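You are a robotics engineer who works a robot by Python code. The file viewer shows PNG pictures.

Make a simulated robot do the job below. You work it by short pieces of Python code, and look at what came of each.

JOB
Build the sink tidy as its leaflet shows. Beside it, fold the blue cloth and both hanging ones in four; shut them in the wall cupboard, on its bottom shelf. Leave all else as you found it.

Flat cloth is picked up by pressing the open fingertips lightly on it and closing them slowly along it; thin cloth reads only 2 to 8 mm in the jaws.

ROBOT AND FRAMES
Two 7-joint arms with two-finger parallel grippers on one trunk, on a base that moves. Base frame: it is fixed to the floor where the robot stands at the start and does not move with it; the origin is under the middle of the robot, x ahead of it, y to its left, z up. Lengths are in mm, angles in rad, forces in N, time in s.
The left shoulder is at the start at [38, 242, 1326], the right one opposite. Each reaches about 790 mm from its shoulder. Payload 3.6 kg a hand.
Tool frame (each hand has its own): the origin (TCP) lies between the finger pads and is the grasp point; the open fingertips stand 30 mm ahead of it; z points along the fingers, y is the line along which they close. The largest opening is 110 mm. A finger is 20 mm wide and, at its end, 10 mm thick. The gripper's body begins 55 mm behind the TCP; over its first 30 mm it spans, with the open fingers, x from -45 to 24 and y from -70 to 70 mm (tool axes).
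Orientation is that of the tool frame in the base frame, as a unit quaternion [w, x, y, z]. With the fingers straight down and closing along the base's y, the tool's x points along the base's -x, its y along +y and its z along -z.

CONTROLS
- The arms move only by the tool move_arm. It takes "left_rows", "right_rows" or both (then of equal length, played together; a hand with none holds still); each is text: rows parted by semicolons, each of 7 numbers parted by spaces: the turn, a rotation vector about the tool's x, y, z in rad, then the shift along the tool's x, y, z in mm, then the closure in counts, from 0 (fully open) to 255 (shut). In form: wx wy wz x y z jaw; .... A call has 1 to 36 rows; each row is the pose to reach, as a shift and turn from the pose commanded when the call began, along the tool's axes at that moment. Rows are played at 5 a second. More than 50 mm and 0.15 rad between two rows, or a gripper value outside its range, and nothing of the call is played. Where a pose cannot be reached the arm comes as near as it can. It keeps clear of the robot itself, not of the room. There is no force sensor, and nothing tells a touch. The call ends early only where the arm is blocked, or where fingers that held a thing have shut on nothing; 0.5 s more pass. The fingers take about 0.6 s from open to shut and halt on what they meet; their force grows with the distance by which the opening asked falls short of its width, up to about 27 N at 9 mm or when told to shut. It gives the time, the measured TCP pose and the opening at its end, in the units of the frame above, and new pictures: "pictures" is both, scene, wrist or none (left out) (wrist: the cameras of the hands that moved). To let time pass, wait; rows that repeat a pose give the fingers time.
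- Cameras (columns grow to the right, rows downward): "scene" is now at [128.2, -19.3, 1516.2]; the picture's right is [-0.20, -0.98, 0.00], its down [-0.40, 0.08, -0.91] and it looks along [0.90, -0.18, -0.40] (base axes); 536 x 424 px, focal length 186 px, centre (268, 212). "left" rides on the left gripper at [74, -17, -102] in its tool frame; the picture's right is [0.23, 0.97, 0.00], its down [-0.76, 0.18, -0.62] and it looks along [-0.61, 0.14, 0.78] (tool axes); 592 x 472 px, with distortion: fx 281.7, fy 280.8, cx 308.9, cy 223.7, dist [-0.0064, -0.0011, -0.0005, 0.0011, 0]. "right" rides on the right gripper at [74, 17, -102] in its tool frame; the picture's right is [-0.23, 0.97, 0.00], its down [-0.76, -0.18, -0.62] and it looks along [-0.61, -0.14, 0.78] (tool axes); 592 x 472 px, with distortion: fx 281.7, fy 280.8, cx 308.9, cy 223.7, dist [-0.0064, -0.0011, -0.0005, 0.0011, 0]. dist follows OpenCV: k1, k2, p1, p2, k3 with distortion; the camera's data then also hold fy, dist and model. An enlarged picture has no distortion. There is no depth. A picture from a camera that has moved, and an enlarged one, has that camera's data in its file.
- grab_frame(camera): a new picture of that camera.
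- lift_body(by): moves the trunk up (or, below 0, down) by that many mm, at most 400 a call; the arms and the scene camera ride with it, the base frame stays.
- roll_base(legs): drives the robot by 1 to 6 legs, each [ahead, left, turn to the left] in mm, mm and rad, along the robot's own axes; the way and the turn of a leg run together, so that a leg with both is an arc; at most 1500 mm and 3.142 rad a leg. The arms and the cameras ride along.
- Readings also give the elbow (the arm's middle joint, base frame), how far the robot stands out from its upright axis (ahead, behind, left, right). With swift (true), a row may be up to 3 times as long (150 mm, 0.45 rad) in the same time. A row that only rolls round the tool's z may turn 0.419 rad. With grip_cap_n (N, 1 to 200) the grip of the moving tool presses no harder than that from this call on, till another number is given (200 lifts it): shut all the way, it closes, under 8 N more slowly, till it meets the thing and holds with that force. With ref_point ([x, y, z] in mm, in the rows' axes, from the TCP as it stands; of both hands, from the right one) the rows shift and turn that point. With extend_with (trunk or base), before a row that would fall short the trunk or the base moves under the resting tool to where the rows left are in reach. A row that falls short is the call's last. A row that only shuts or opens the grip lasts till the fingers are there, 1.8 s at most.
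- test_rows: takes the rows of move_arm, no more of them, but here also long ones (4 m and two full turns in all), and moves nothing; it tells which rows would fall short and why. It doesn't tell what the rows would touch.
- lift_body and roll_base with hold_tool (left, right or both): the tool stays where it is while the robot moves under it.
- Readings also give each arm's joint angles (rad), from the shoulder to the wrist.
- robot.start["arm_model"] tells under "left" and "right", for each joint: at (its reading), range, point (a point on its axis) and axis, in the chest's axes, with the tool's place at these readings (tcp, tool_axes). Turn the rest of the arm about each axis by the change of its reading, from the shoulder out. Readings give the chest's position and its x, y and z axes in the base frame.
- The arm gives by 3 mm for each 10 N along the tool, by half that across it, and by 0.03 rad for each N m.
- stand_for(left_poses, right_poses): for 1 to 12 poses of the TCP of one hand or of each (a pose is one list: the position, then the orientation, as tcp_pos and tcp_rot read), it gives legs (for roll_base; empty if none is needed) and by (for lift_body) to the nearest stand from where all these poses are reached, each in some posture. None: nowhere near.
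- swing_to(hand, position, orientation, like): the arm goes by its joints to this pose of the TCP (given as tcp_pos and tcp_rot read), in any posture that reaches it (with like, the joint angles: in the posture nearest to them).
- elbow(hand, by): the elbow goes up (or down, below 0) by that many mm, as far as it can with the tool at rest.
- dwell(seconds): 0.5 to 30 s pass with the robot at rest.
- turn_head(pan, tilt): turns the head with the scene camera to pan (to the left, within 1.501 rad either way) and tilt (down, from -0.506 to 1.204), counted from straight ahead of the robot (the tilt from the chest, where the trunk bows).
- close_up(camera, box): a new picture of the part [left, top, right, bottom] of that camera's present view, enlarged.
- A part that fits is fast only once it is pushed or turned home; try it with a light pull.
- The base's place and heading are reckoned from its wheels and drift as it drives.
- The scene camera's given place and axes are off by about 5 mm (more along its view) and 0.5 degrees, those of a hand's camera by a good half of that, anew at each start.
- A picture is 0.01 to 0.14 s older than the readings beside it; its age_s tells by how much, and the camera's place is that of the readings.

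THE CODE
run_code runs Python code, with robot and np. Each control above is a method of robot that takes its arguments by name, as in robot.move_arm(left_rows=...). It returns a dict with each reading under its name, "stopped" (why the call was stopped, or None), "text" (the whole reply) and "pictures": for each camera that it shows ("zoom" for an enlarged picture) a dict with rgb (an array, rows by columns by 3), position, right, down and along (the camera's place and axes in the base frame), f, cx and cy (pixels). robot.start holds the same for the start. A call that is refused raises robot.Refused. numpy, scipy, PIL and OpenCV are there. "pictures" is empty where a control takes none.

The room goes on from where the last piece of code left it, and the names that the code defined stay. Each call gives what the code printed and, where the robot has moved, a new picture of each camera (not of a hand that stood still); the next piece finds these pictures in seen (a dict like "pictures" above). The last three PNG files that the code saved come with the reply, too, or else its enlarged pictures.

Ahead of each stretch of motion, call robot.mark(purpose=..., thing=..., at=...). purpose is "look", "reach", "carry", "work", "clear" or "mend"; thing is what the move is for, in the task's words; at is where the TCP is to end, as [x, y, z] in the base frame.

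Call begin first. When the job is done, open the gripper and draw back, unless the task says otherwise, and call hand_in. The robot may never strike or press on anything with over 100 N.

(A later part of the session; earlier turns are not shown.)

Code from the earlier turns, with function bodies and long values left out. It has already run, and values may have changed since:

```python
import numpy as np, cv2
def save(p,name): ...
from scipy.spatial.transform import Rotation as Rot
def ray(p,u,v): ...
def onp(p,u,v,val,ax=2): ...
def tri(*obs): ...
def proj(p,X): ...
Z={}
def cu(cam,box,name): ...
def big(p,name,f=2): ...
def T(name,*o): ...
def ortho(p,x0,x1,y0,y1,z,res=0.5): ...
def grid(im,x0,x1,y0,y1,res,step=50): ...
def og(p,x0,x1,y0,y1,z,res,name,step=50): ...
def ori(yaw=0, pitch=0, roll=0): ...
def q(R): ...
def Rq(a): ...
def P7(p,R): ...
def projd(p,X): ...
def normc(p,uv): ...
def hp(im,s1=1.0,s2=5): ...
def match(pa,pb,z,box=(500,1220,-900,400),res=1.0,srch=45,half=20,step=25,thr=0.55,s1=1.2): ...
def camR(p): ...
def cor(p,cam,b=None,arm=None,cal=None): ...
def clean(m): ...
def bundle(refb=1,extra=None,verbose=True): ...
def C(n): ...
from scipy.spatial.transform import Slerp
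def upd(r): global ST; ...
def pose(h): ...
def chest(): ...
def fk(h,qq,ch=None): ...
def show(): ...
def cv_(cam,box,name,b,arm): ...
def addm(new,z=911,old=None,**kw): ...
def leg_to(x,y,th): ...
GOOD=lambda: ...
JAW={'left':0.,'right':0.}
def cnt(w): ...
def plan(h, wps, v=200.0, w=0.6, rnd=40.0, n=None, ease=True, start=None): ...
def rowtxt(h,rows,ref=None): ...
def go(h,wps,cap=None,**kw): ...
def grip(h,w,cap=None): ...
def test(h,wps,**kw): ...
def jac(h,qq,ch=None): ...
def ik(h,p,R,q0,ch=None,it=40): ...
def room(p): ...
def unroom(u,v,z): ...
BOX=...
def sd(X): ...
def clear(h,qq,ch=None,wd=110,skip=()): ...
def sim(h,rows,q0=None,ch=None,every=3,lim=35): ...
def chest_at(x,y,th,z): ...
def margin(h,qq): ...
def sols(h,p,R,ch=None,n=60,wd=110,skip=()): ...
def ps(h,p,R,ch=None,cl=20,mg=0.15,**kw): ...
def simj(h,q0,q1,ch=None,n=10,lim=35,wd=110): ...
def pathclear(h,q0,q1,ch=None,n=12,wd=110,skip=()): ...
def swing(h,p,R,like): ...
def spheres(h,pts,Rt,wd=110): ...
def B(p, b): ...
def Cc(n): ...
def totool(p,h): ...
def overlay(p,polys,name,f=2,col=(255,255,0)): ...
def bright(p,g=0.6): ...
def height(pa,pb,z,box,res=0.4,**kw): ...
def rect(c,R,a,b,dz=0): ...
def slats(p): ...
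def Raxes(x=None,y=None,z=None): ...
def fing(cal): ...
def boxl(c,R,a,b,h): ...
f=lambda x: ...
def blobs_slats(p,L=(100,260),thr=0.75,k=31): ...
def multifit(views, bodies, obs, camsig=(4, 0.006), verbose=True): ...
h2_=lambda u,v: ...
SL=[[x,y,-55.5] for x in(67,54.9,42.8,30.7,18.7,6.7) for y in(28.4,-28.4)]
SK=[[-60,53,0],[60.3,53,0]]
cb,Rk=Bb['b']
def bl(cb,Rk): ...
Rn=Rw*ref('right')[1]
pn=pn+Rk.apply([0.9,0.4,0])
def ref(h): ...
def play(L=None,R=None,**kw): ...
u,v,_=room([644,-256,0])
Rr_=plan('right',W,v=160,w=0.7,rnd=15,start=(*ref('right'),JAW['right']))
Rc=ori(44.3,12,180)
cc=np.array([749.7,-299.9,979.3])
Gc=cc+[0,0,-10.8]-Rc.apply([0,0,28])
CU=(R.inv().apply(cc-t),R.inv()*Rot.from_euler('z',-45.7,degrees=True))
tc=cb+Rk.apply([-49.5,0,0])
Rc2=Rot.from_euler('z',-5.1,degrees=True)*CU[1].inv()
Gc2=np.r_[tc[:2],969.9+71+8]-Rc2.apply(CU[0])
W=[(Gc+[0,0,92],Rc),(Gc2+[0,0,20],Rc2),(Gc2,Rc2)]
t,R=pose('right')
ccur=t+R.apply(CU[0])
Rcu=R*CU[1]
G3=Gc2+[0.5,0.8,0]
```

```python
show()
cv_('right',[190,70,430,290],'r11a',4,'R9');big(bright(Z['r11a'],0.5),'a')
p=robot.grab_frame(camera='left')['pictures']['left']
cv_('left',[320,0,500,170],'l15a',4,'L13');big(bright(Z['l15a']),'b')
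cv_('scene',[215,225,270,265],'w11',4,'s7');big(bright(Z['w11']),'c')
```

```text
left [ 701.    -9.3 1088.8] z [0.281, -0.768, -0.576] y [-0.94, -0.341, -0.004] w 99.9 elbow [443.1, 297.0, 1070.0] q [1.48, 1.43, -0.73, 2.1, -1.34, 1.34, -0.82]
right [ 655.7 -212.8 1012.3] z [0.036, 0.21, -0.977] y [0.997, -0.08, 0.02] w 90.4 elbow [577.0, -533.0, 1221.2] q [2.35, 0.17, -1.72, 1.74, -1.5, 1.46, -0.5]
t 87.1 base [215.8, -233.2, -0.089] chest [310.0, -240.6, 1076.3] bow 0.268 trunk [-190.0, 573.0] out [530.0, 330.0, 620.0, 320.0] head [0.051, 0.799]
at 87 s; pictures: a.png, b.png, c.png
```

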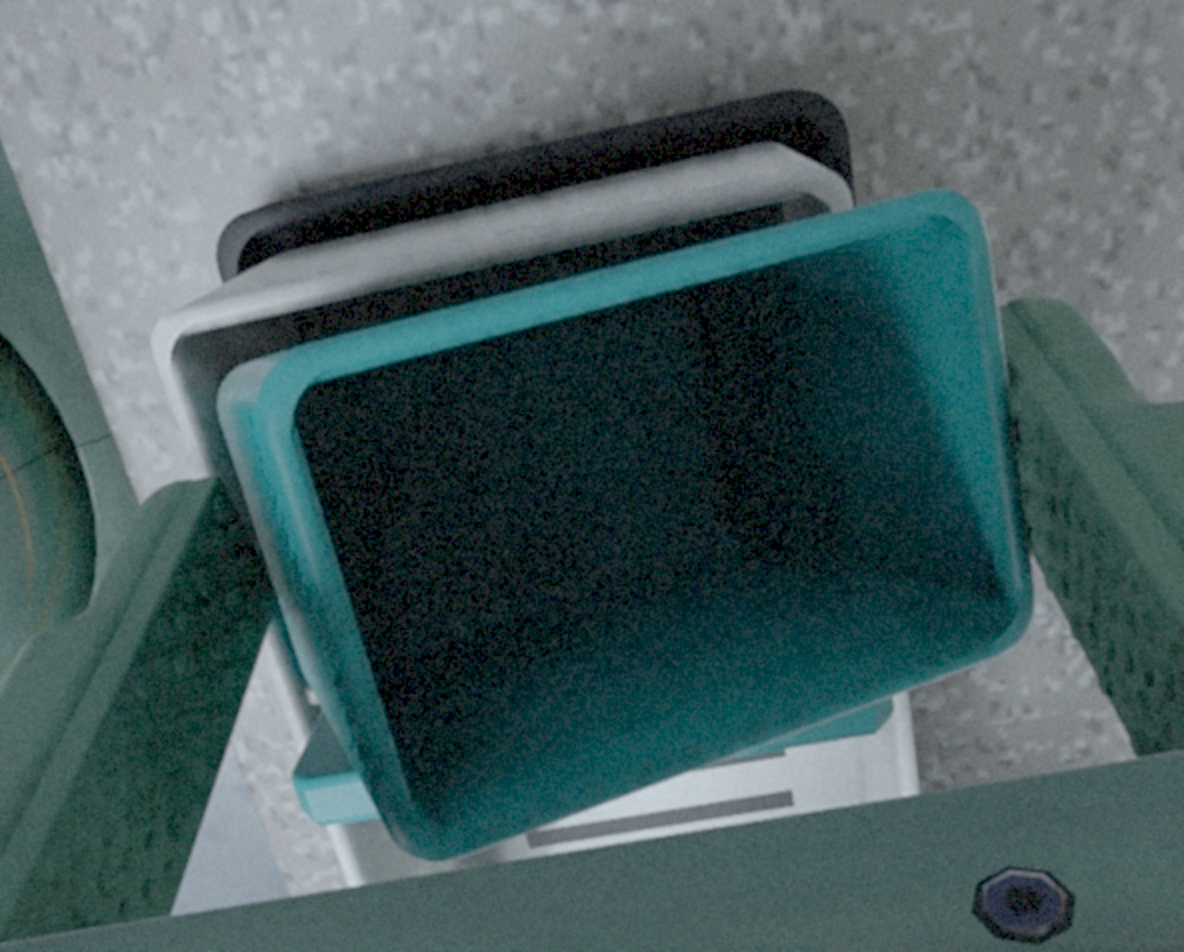

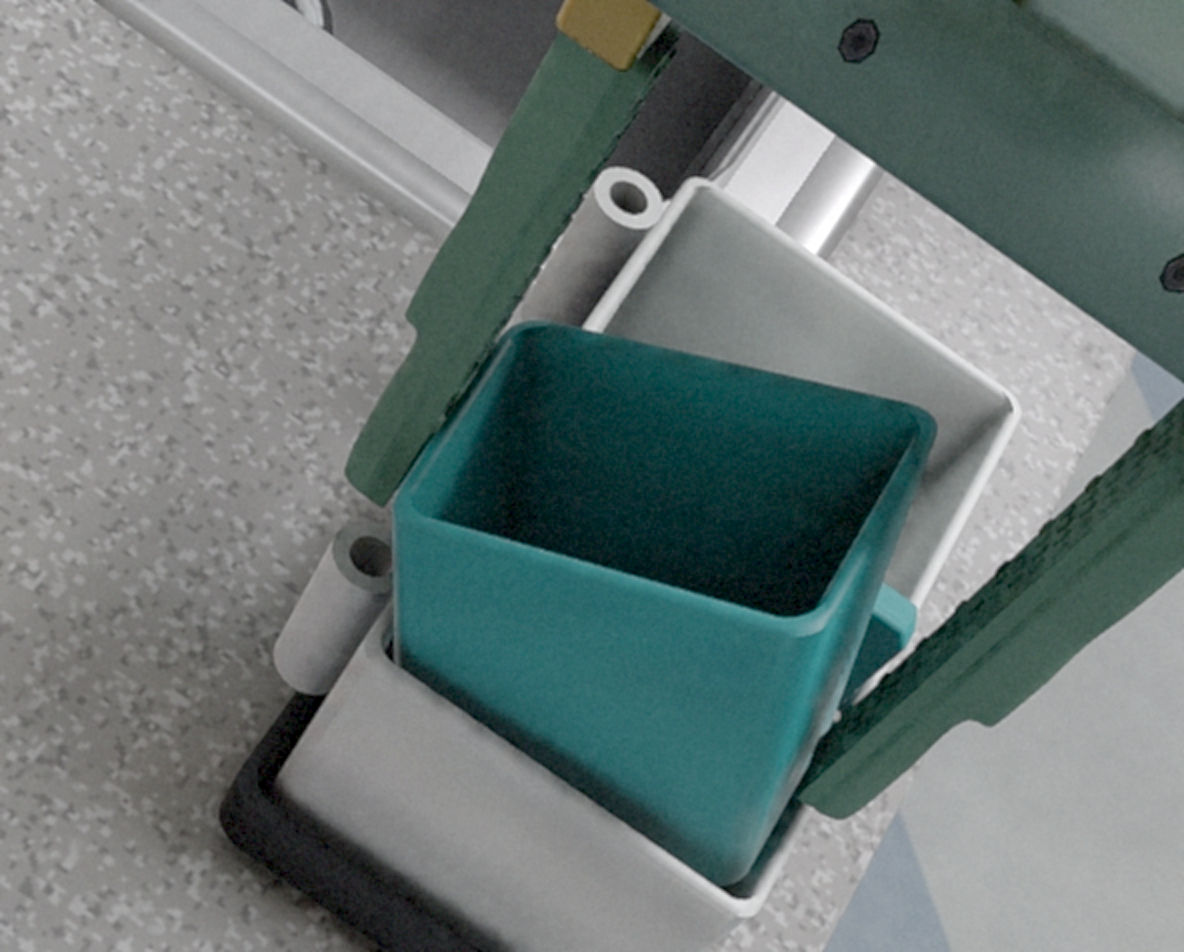

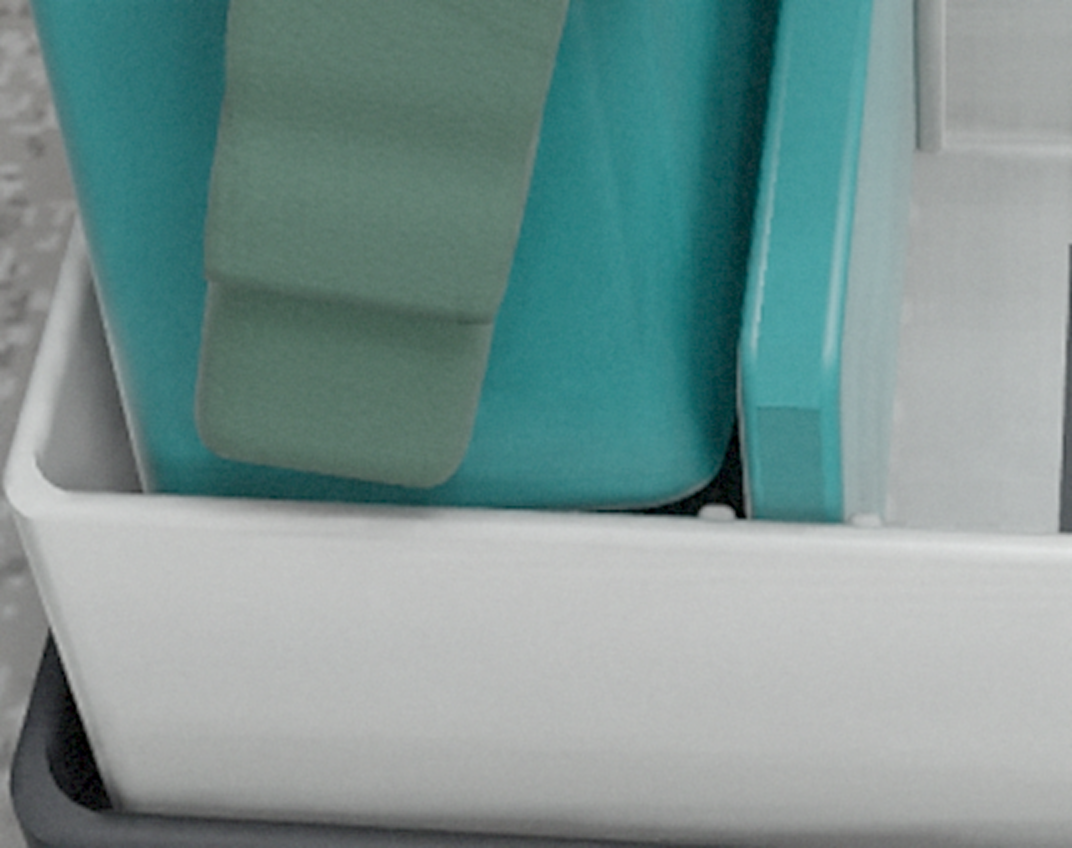

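```python
cxy=lambda sx,sy,z=0:[35.3*sx,22.8*sy,z]
bxy=lambda sx,sy,z=0:[77.7*sx,43.7*sy,z]
obs=[('l','c',m,h2_(*uv),1.5) for m,uv in((cxy(1,1),(398,500)),(cxy(-1,1),(815,632)),(cxy(-1,-1),(932,415)),(cxy(1,-1),(525,324)),(cxy(-1,1,-70),(733,882)))]
obs+=[('r','c',m,h2_(*uv),2.5) for m,uv in((cxy(1,1),(965,196)),(cxy(-1,1),(272,362)),(cxy(-1,-1),(420,857)),(cxy(1,-1),(1027,640)))]
obs+=[('l','b',m,h2_(*uv)) for m,uv in((SK[0],(367,555)),(SK[1],(628,198)),(bxy(-1,-1),(750,912)),(bxy(1,-1),(1018,405)),(bxy(1,1),(695,180)),(bxy(-1,1),(368,650)))]
obs+=[('r','b',m,h2_(*uv),2) for m,uv in((bxy(-1,-1),(158,328)),(bxy(-1,1),(848,182)))]
obs+=[('s','b',m,h2_(*uv)) for m,uv in((SK[1],(829,359)),(bxy(-1,-1),(210,655)),(bxy(1,-1),(954,686)),(bxy(1,1),(909,391)),(SL[0],(835,569)),(SL[10],(617,561)))]
obs+=[('s','c',m,h2_(*uv),2) for m,uv in((cxy(-1,1),(197,365)),(cxy(-1,-1,-70),(474,650)))]
tR,RR=pose('right')
Vv,Bb=multifit({'r':Cc('r11a'),'s':Cc('w10'),'l':Cc('l15a')},{'b':(cb,Rk,4,np.array([.01,.01,.03])),'c':(np.array([665,-208,1020.]),Rot.from_euler('ZY',[-5,22],degrees=True),15,0.2)},obs)
cb,Rk=Bb['b'];cc,Rcu=Bb['c'];print(cb,Rk.as_euler('ZYX',degrees=True),cc,Rcu.as_euler('ZYX',degrees=True))
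print('cup bottom corners in basket',Rk.inv().apply(cc+Rcu.apply([[36.6*a,24*b,-70] for a in(1,-1) for b in(1,-1)])-cb))
print('finger tips in cup',Rcu.inv().apply(tR+RR.apply([[a,b,30] for a in(10,-10) for b in(-45.2,-55.2,45.2)])-cc))
for n,nm in zip('rl','ab'): overlay(bright(Vv[n]),bl(cb,Rk)+boxl(cc-Rcu.apply([0,0,35]),Rcu,73.2,48,70),nm)
```

```text
rms 1.14 [('l', 'c', [35.0, 23.0, 0.0], [-0.2, 4.2]), ('r', 'c', [-35.0, 23.0, 0.0], [-0.4, 2.4]), ('s', 'b', [78.0, 44.0, 0.0], [-2.5, -1.2])]
[ 644.2 -257.4  970.4] [-95.1  -0.3   0.2] [ 668.9 -204.8 1015. ] [-7.3 23.4 -9.5]
cup bottom corners in basket [[-66.6  24.8 -36.6]
 [-19.2  26.2 -29.6]
 [-69.1 -42.2  -7.4]
 [-21.6 -40.9  -0.3]]
finger tips in cup [[-40.4  12.8 -49.7]
 [-49.5  13.  -53.8]
 [ 41.7  10.8 -12. ]
 [-37.8  -5.9 -56.3]
 [-46.9  -5.7 -60.5]
 [ 44.3  -7.9 -18.6]]
at 87 s; pictures: a.png, b.png
```

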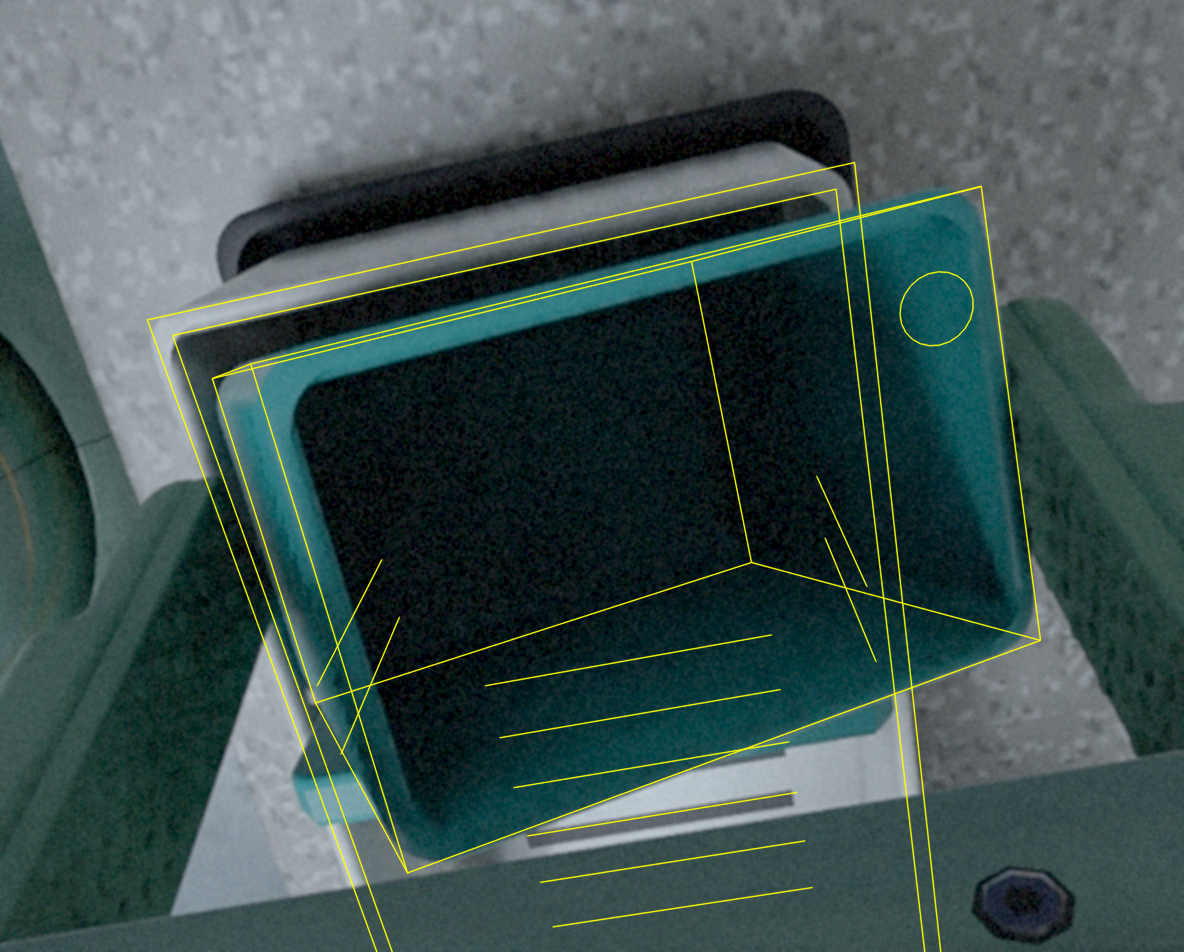

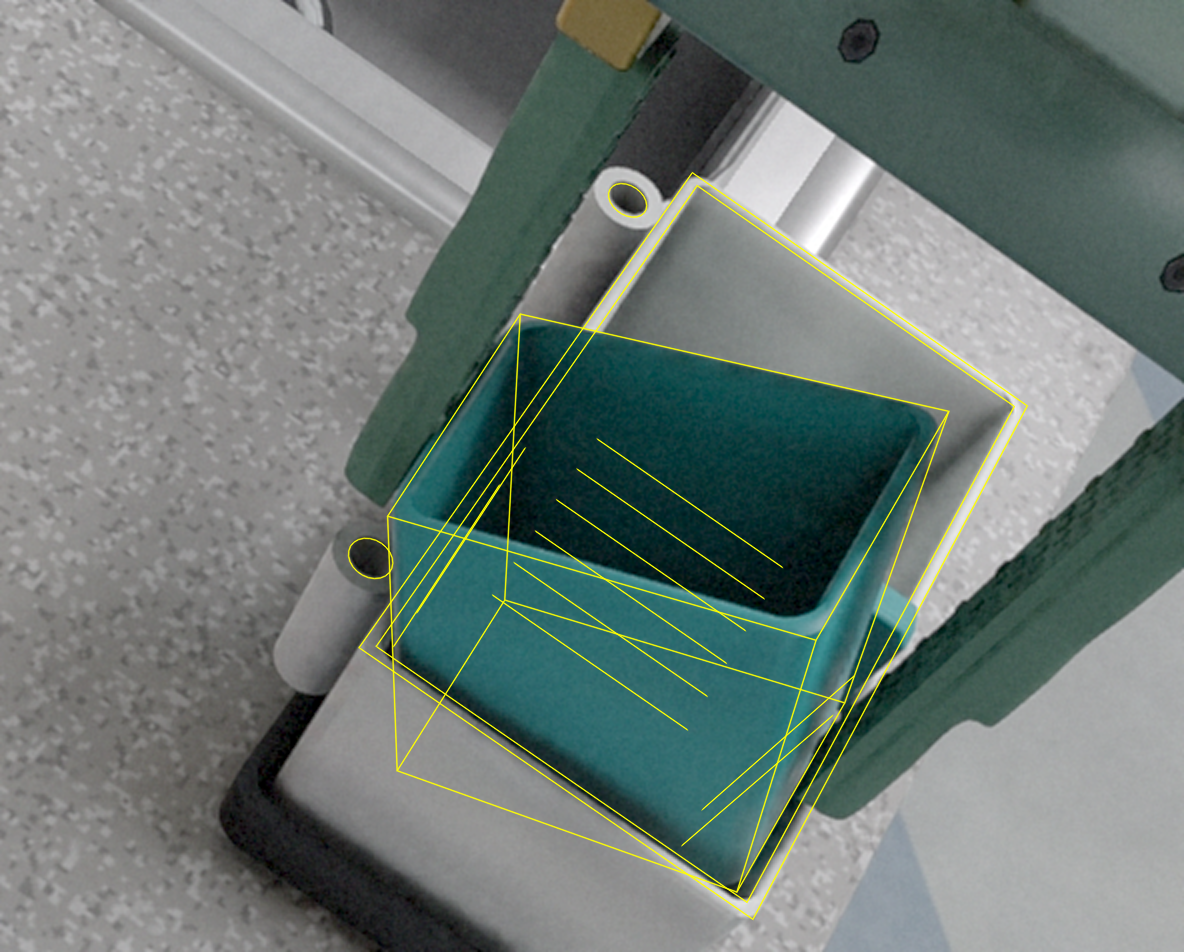

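```python
def held(h,c,R):
    t,Rt=pose(h);return (Rt.inv().apply(c-t),Rt.inv()*R)
def tcp_for(H,c,R):
    Rt=R*H[1].inv();return np.array(c,float)-Rt.apply(H[0]),Rt
CU=held('right',cc,Rcu);Ru=Rot.from_euler('z',-5.1,degrees=True)
piv=np.array([-36.6,-24,-70.]);pw0=cc+Rcu.apply(piv);pw1=cb+Rk.apply([-50.5+24,-36.6,4]);sl_=Slerp([0,1],Rot.concatenate([Rcu,Ru]))
W=[]
for s_,lift in((0,2.5),(0.33,3),(0.66,2),(1,0)):
    Rs=sl_(s_);W.append(tcp_for(CU,pw0*(1-s_)+pw1*s_+[0,0,lift]-Rs.apply(piv),Rs))
print([w[0] for w in W]);test('right',W)
robot.mark(purpose='mend',thing='cup',at=W[-1][0].tolist())
go('right',W,v=35,w=0.35,rnd=2);show()
cv_('left',[320,0,500,170],'l16a',4,'L13');cv_('scene',[200,160,320,275],'w12',4,'s7');cv_('right',[190,70,430,290],'r12a',4,'R10')
big(bright(Z['l16a']),'a');big(bright(Z['w12']),'b');big(bright(Z['r12a'],0.5),'c')
```

```text
[array([ 655.7, -212.8, 1014.8]), array([ 650.8, -213.1, 1024. ]), array([ 644.9, -213.6, 1030.7]), array([ 638. , -214.4, 1035.4])]
every row is in reach
left [ 699.6  -10.1 1089.9] z [0.283, -0.767, -0.575] y [-0.94, -0.342, -0.006] w 99.9 elbow [443.1, 297.0, 1070.0] q [1.48, 1.43, -0.73, 2.1, -1.34, 1.34, -0.82]
right [ 637.1 -214.9 1036.2] z [0.422, 0.321, -0.848] y [0.905, -0.103, 0.412] w 80.7 elbow [548.0, -560.1, 1255.0] q [2.48, 0.26, -1.7, 2.1, -1.87, 1.23, -0.04]
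t 89.6 base [215.7, -233.1, -0.089] chest [309.0, -241.3, 1076.6] bow 0.267 trunk [-190.0, 573.0] out [530.0, 330.0, 620.0, 360.0] head [0.051, 0.799]
at 90 s; pictures: scene, right, a.png, b.png, c.png
```

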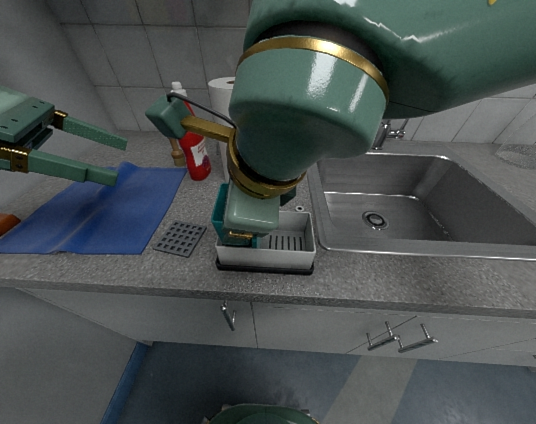

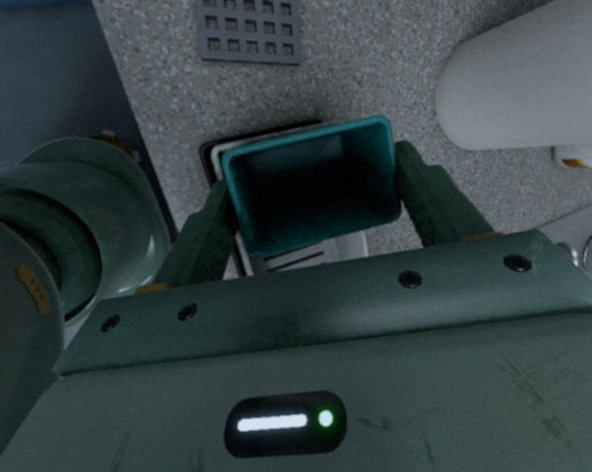

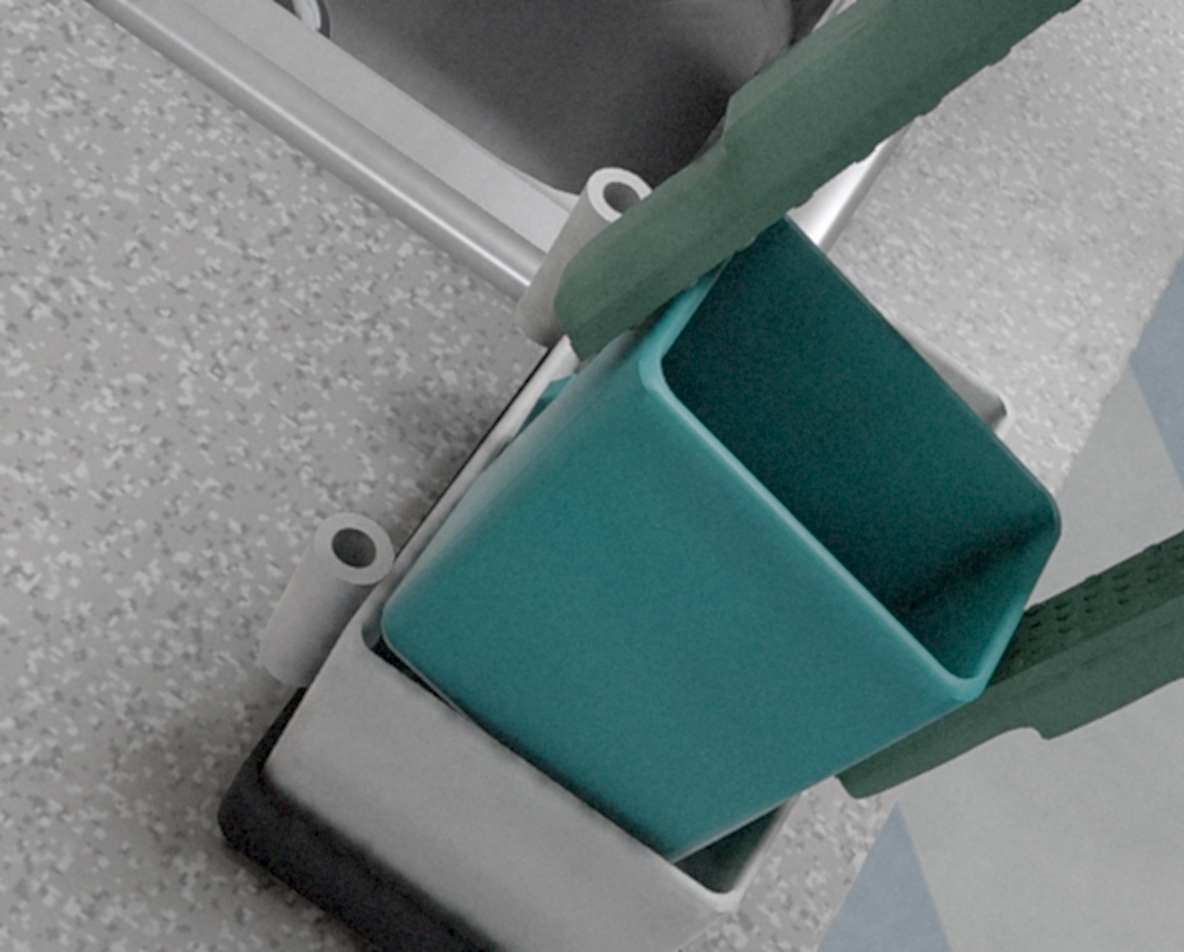

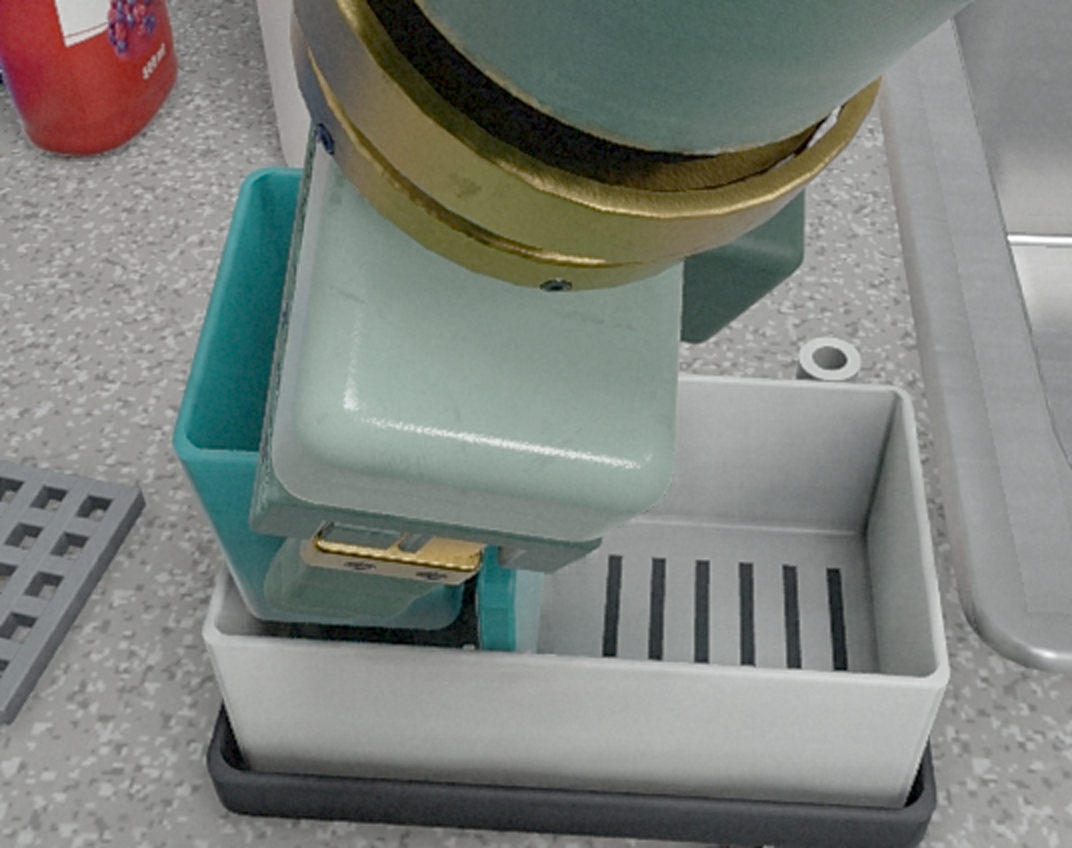

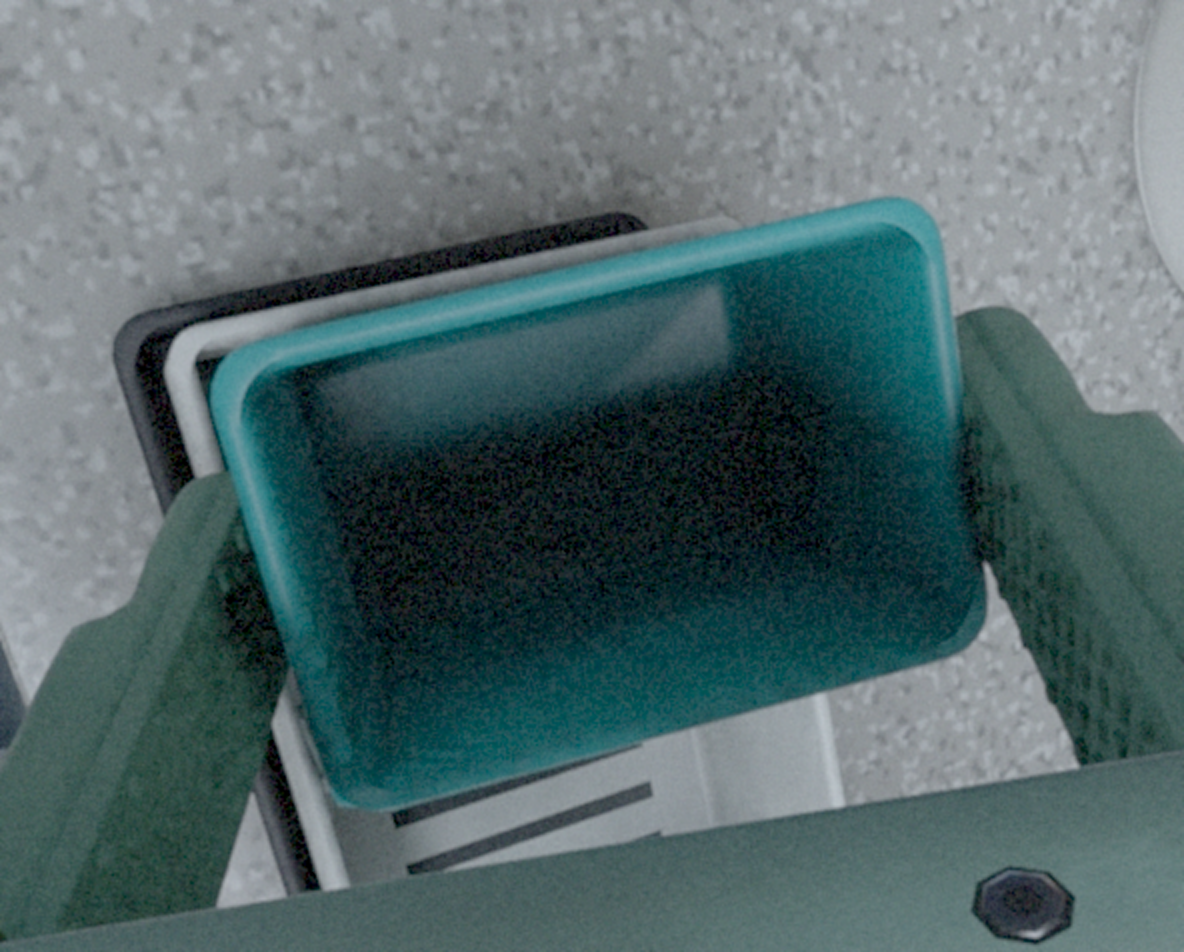

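```python
obs=[('l','c',m,h2_(*uv),1.5) for m,uv in((cxy(1,1),(645,370)),(cxy(-1,1),(970,698)),(cxy(-1,-1),(1058,515)),(cxy(1,1,-70),(385,630)))]
obs+=[('r','c',m,h2_(*uv),2.5) for m,uv in((cxy(1,1),(925,205)),(cxy(-1,1),(222,365)),(cxy(-1,-1),(350,805)),(cxy(1,-1),(975,640)))]
obs+=[('l','b',m,h2_(*uv)) for m,uv in((SK[0],(354,547)),(SK[1],(621,197)),(bxy(-1,-1),(725,907)),(bxy(1,-1),(1009,408)),(bxy(-1,1),(358,632)))]
obs+=[('r','b',m,h2_(*uv),2) for m,uv in((bxy(-1,-1),(175,335)),)]
obs+=[('s','b',m,h2_(*uv)) for m,uv in((SK[1],(829,358)),(bxy(-1,-1),(206,637)),(bxy(1,-1),(947,677)),(bxy(1,1),(910,389)),(SL[0],(835,569)),(SL[10],(615,556)))]
obs+=[('s','c',m,h2_(*uv),2) for m,uv in((cxy(-1,1),(176,445)),(cxy(1,1),(246,175)),(cxy(-1,-1,-70),(455,622)),(cxy(-1,1,-70),(255,615)))]
tR,RR=pose('right')
Vv,Bb=multifit({'r':Cc('r12a'),'s':Cc('w12'),'l':Cc('l16a')},{'b':(cb,Rk,4,np.array([.01,.01,.03])),'c':(np.array([640,-208,1040.]),Rot.from_euler('ZY',[-5,-12],degrees=True),15,0.2)},obs)
cb,Rk=Bb['b'];cc,Rcu=Bb['c'];print(cb,Rk.as_euler('ZYX',degrees=True),cc,Rcu.as_euler('ZYX',degrees=True))
print('cup bottom corners in basket',Rk.inv().apply(cc+Rcu.apply([[36.6*a,24*b,-70] for a in(1,-1) for b in(1,-1)])-cb))
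print('finger tips in cup',Rcu.inv().apply(tR+RR.apply([[a,b,30] for a in(10,-10) for b in(-40.3,-50.3,40.3)])-cc))
for n,nm in zip('sl','ab'): overlay(bright(Vv[n]),bl(cb,Rk)+boxl(cc-Rcu.apply([0,0,35]),Rcu,73.2,48,70),nm)
```

```text
rms 1.14 [('l', 'b', [-78.0, 44.0, 0.0], [-4.1, 1.2]), ('s', 'b', [78.0, 44.0, 0.0], [-3.4, -1.4]), ('s', 'c', [35.0, 23.0, 0.0], [2.5, -1.8])]
[ 646.3 -255.9  972.2] [-96.2  -0.    0. ] [ 644.1 -205.8 1036.4] [ -5.8 -10.1   0.8]
cup bottom corners in basket [[-74.8  40.5   2.1]
 [-26.8  40.9   1.4]
 [-74.4 -31.5 -10.7]
 [-26.4 -31.1 -11.4]]
finger tips in cup [[-38.8  10.3 -32.8]
 [-48.5  10.4 -35.2]
 [ 39.3   9.8 -12.9]
 [-37.2  -8.4 -39.6]
 [-46.9  -8.3 -42.1]
 [ 40.9  -8.9 -19.7]]
at 90 s; pictures: a.png, b.png
```

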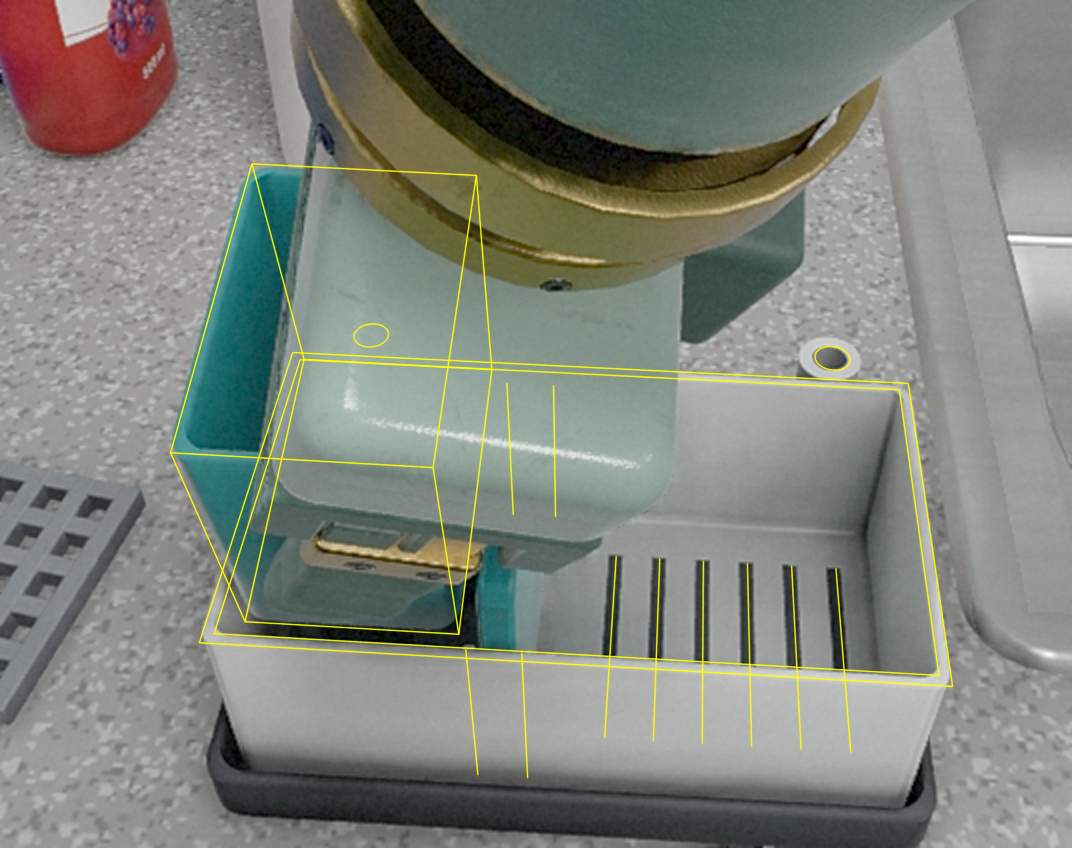

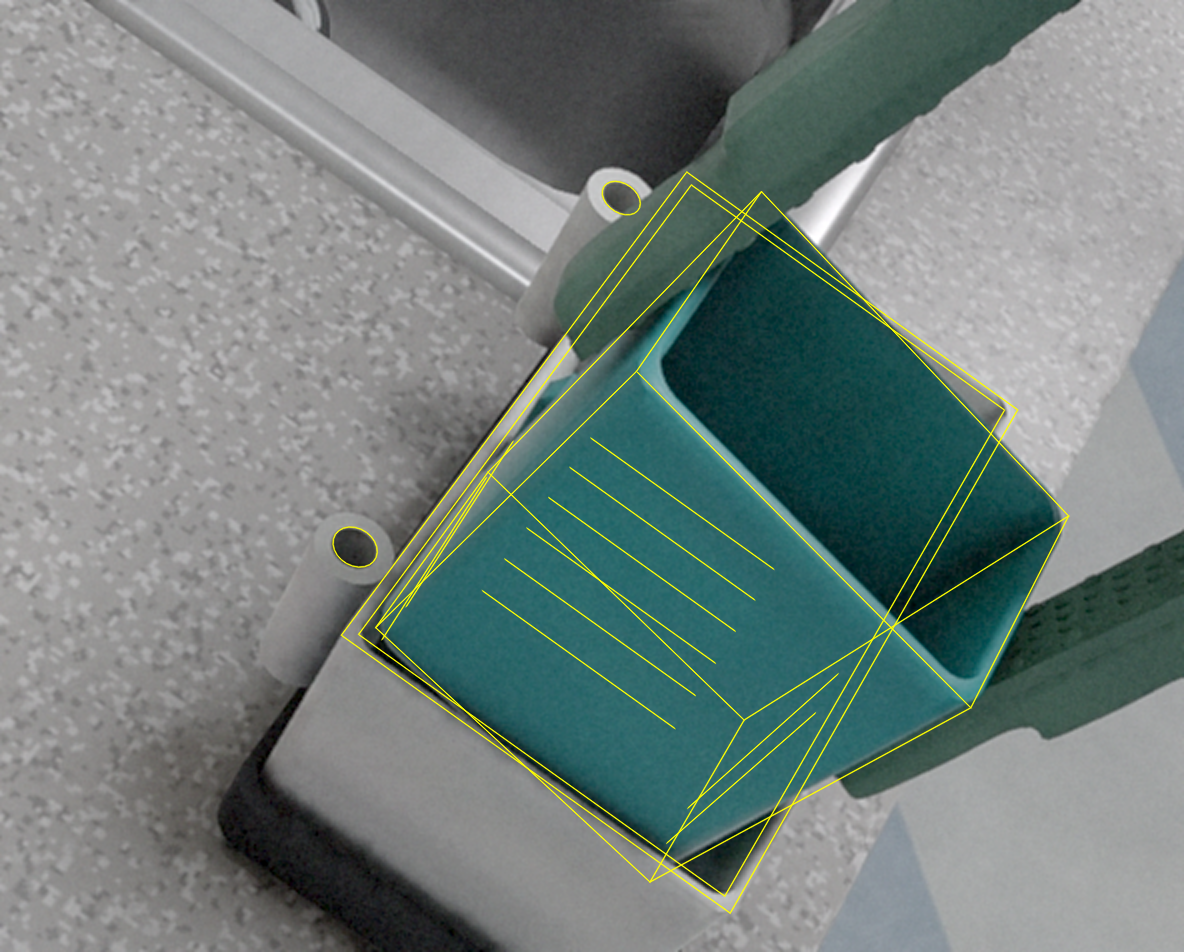

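```python
CU=held('right',cc,Rcu);Ru=Rot.from_euler('z',-6,degrees=True)
W=[tcp_for(CU,cb+Rk.apply([-50.2,0,70+dz]),Ru) for dz in(-11,-24)]
robot.mark(purpose='carry',thing='cup',at=W[-1][0].tolist())
go('right',W,v=30,w=0.3,rnd=2);show()
cv_('left',[320,0,500,170],'l17a',4,'L13');cv_('scene',[200,160,320,275],'w13',4,'s7')
big(bright(Z['l17a']),'a');big(bright(Z['w13']),'b')
```

```text
left [ 699.7  -10.1 1089.7] z [0.281, -0.768, -0.575] y [-0.94, -0.34, -0.005] w 99.9 elbow [443.1, 297.0, 1070.0] q [1.48, 1.43, -0.73, 2.1, -1.34, 1.34, -0.82]
right [ 644.  -215.3 1019.7] z [0.264, 0.323, -0.909] y [0.964, -0.104, 0.244] w 80.5 elbow [563.9, -561.9, 1231.1] q [2.39, 0.27, -1.7, 2.0, -1.72, 1.25, -0.19]
t 91.7 base [215.7, -233.2, -0.089] chest [309.0, -241.3, 1076.6] bow 0.267 trunk [-190.0, 573.0] out [530.0, 330.0, 620.0, 350.0] head [0.051, 0.799]
at 92 s; pictures: scene, right, a.png, b.png
```

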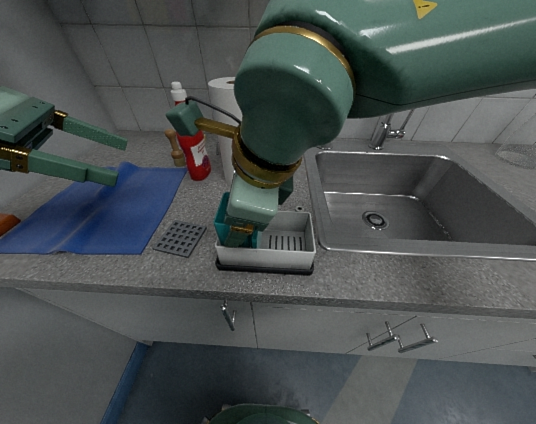

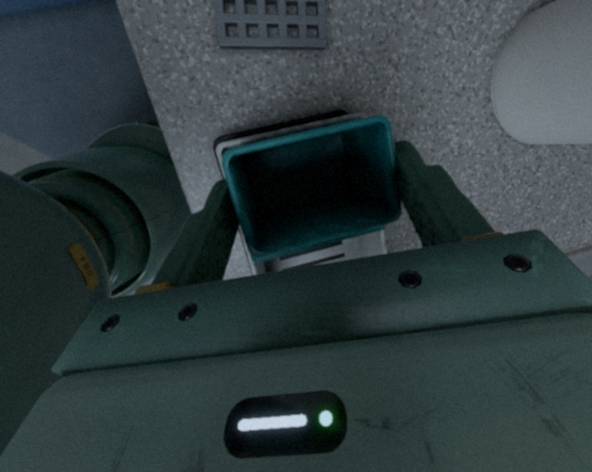

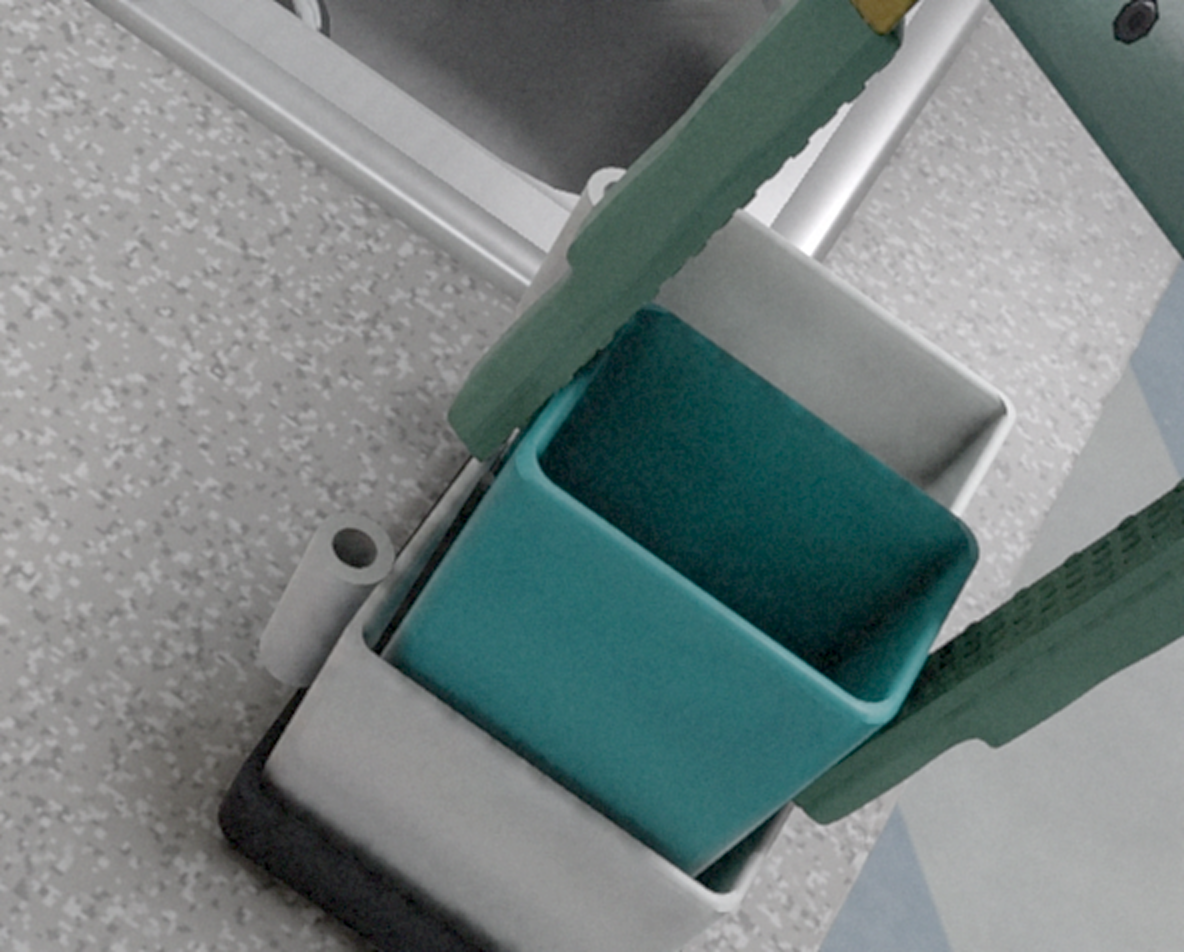

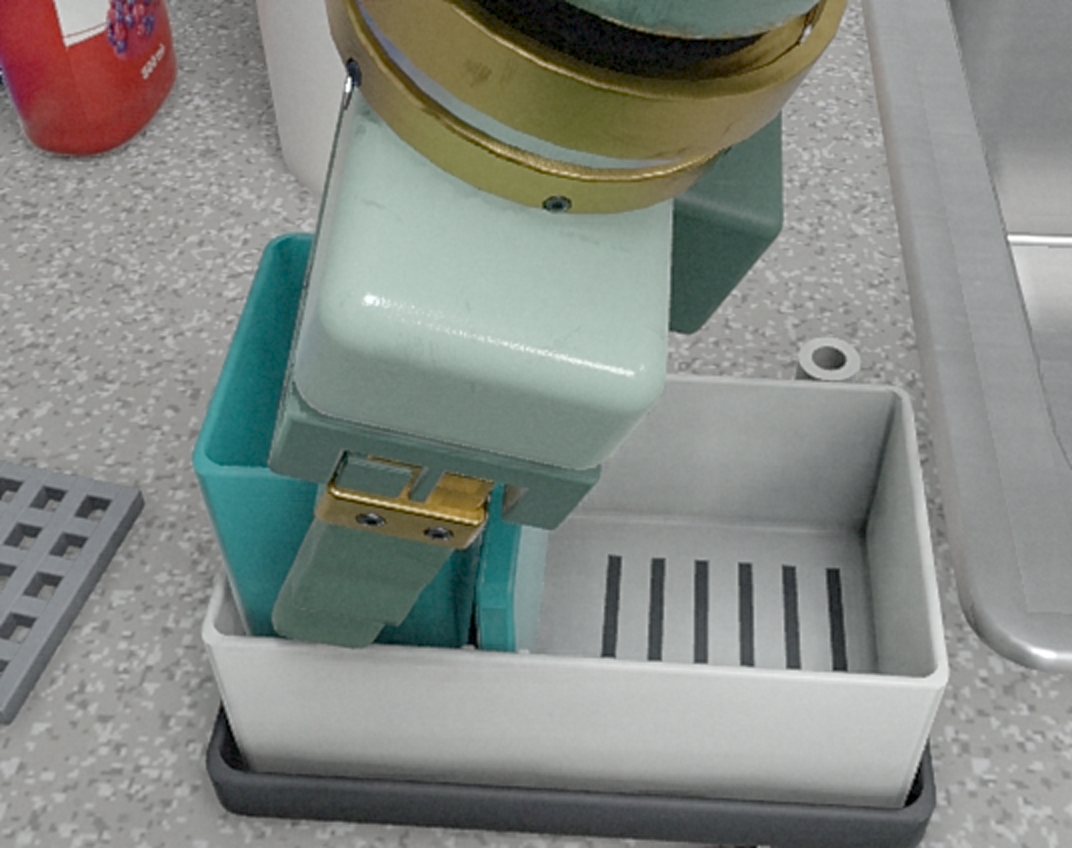

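```python
robot.mark(purpose='clear',thing='cup',at=[630,-330,1110])
t,R=ref('right')
play(R=[(t+[0,0,1],R,cnt(88))]*2)
go('right',[(t+[-4,-8,45],R,90),([630,-330,1110],ori(60,12,180))],v=160,w=0.7,rnd=15);show()
cv_('scene',[200,160,320,275],'w14',4,'s7');big(bright(Z['w14']),'a')
```

```text
left [ 699.7  -10.  1089.6] z [0.281, -0.768, -0.575] y [-0.94, -0.34, -0.005] w 99.9 elbow [441.8, 297.1, 1070.9] q [1.48, 1.43, -0.73, 2.1, -1.34, 1.34, -0.82]
right [ 629.6 -330.6 1110.4] z [0.1, 0.18, -0.979] y [0.867, -0.498, -0.003] w 90.6 elbow [502.9, -632.0, 1265.0] q [2.59, 0.52, -1.69, 1.9, -1.42, 1.69, -0.3]
t 94.4 base [215.7, -233.1, -0.089] chest [308.8, -241.3, 1077.1] bow 0.266 trunk [-190.0, 573.0] out [530.0, 330.0, 620.0, 430.0] head [0.051, 0.799]
at 94 s; pictures: scene, right, a.png
```

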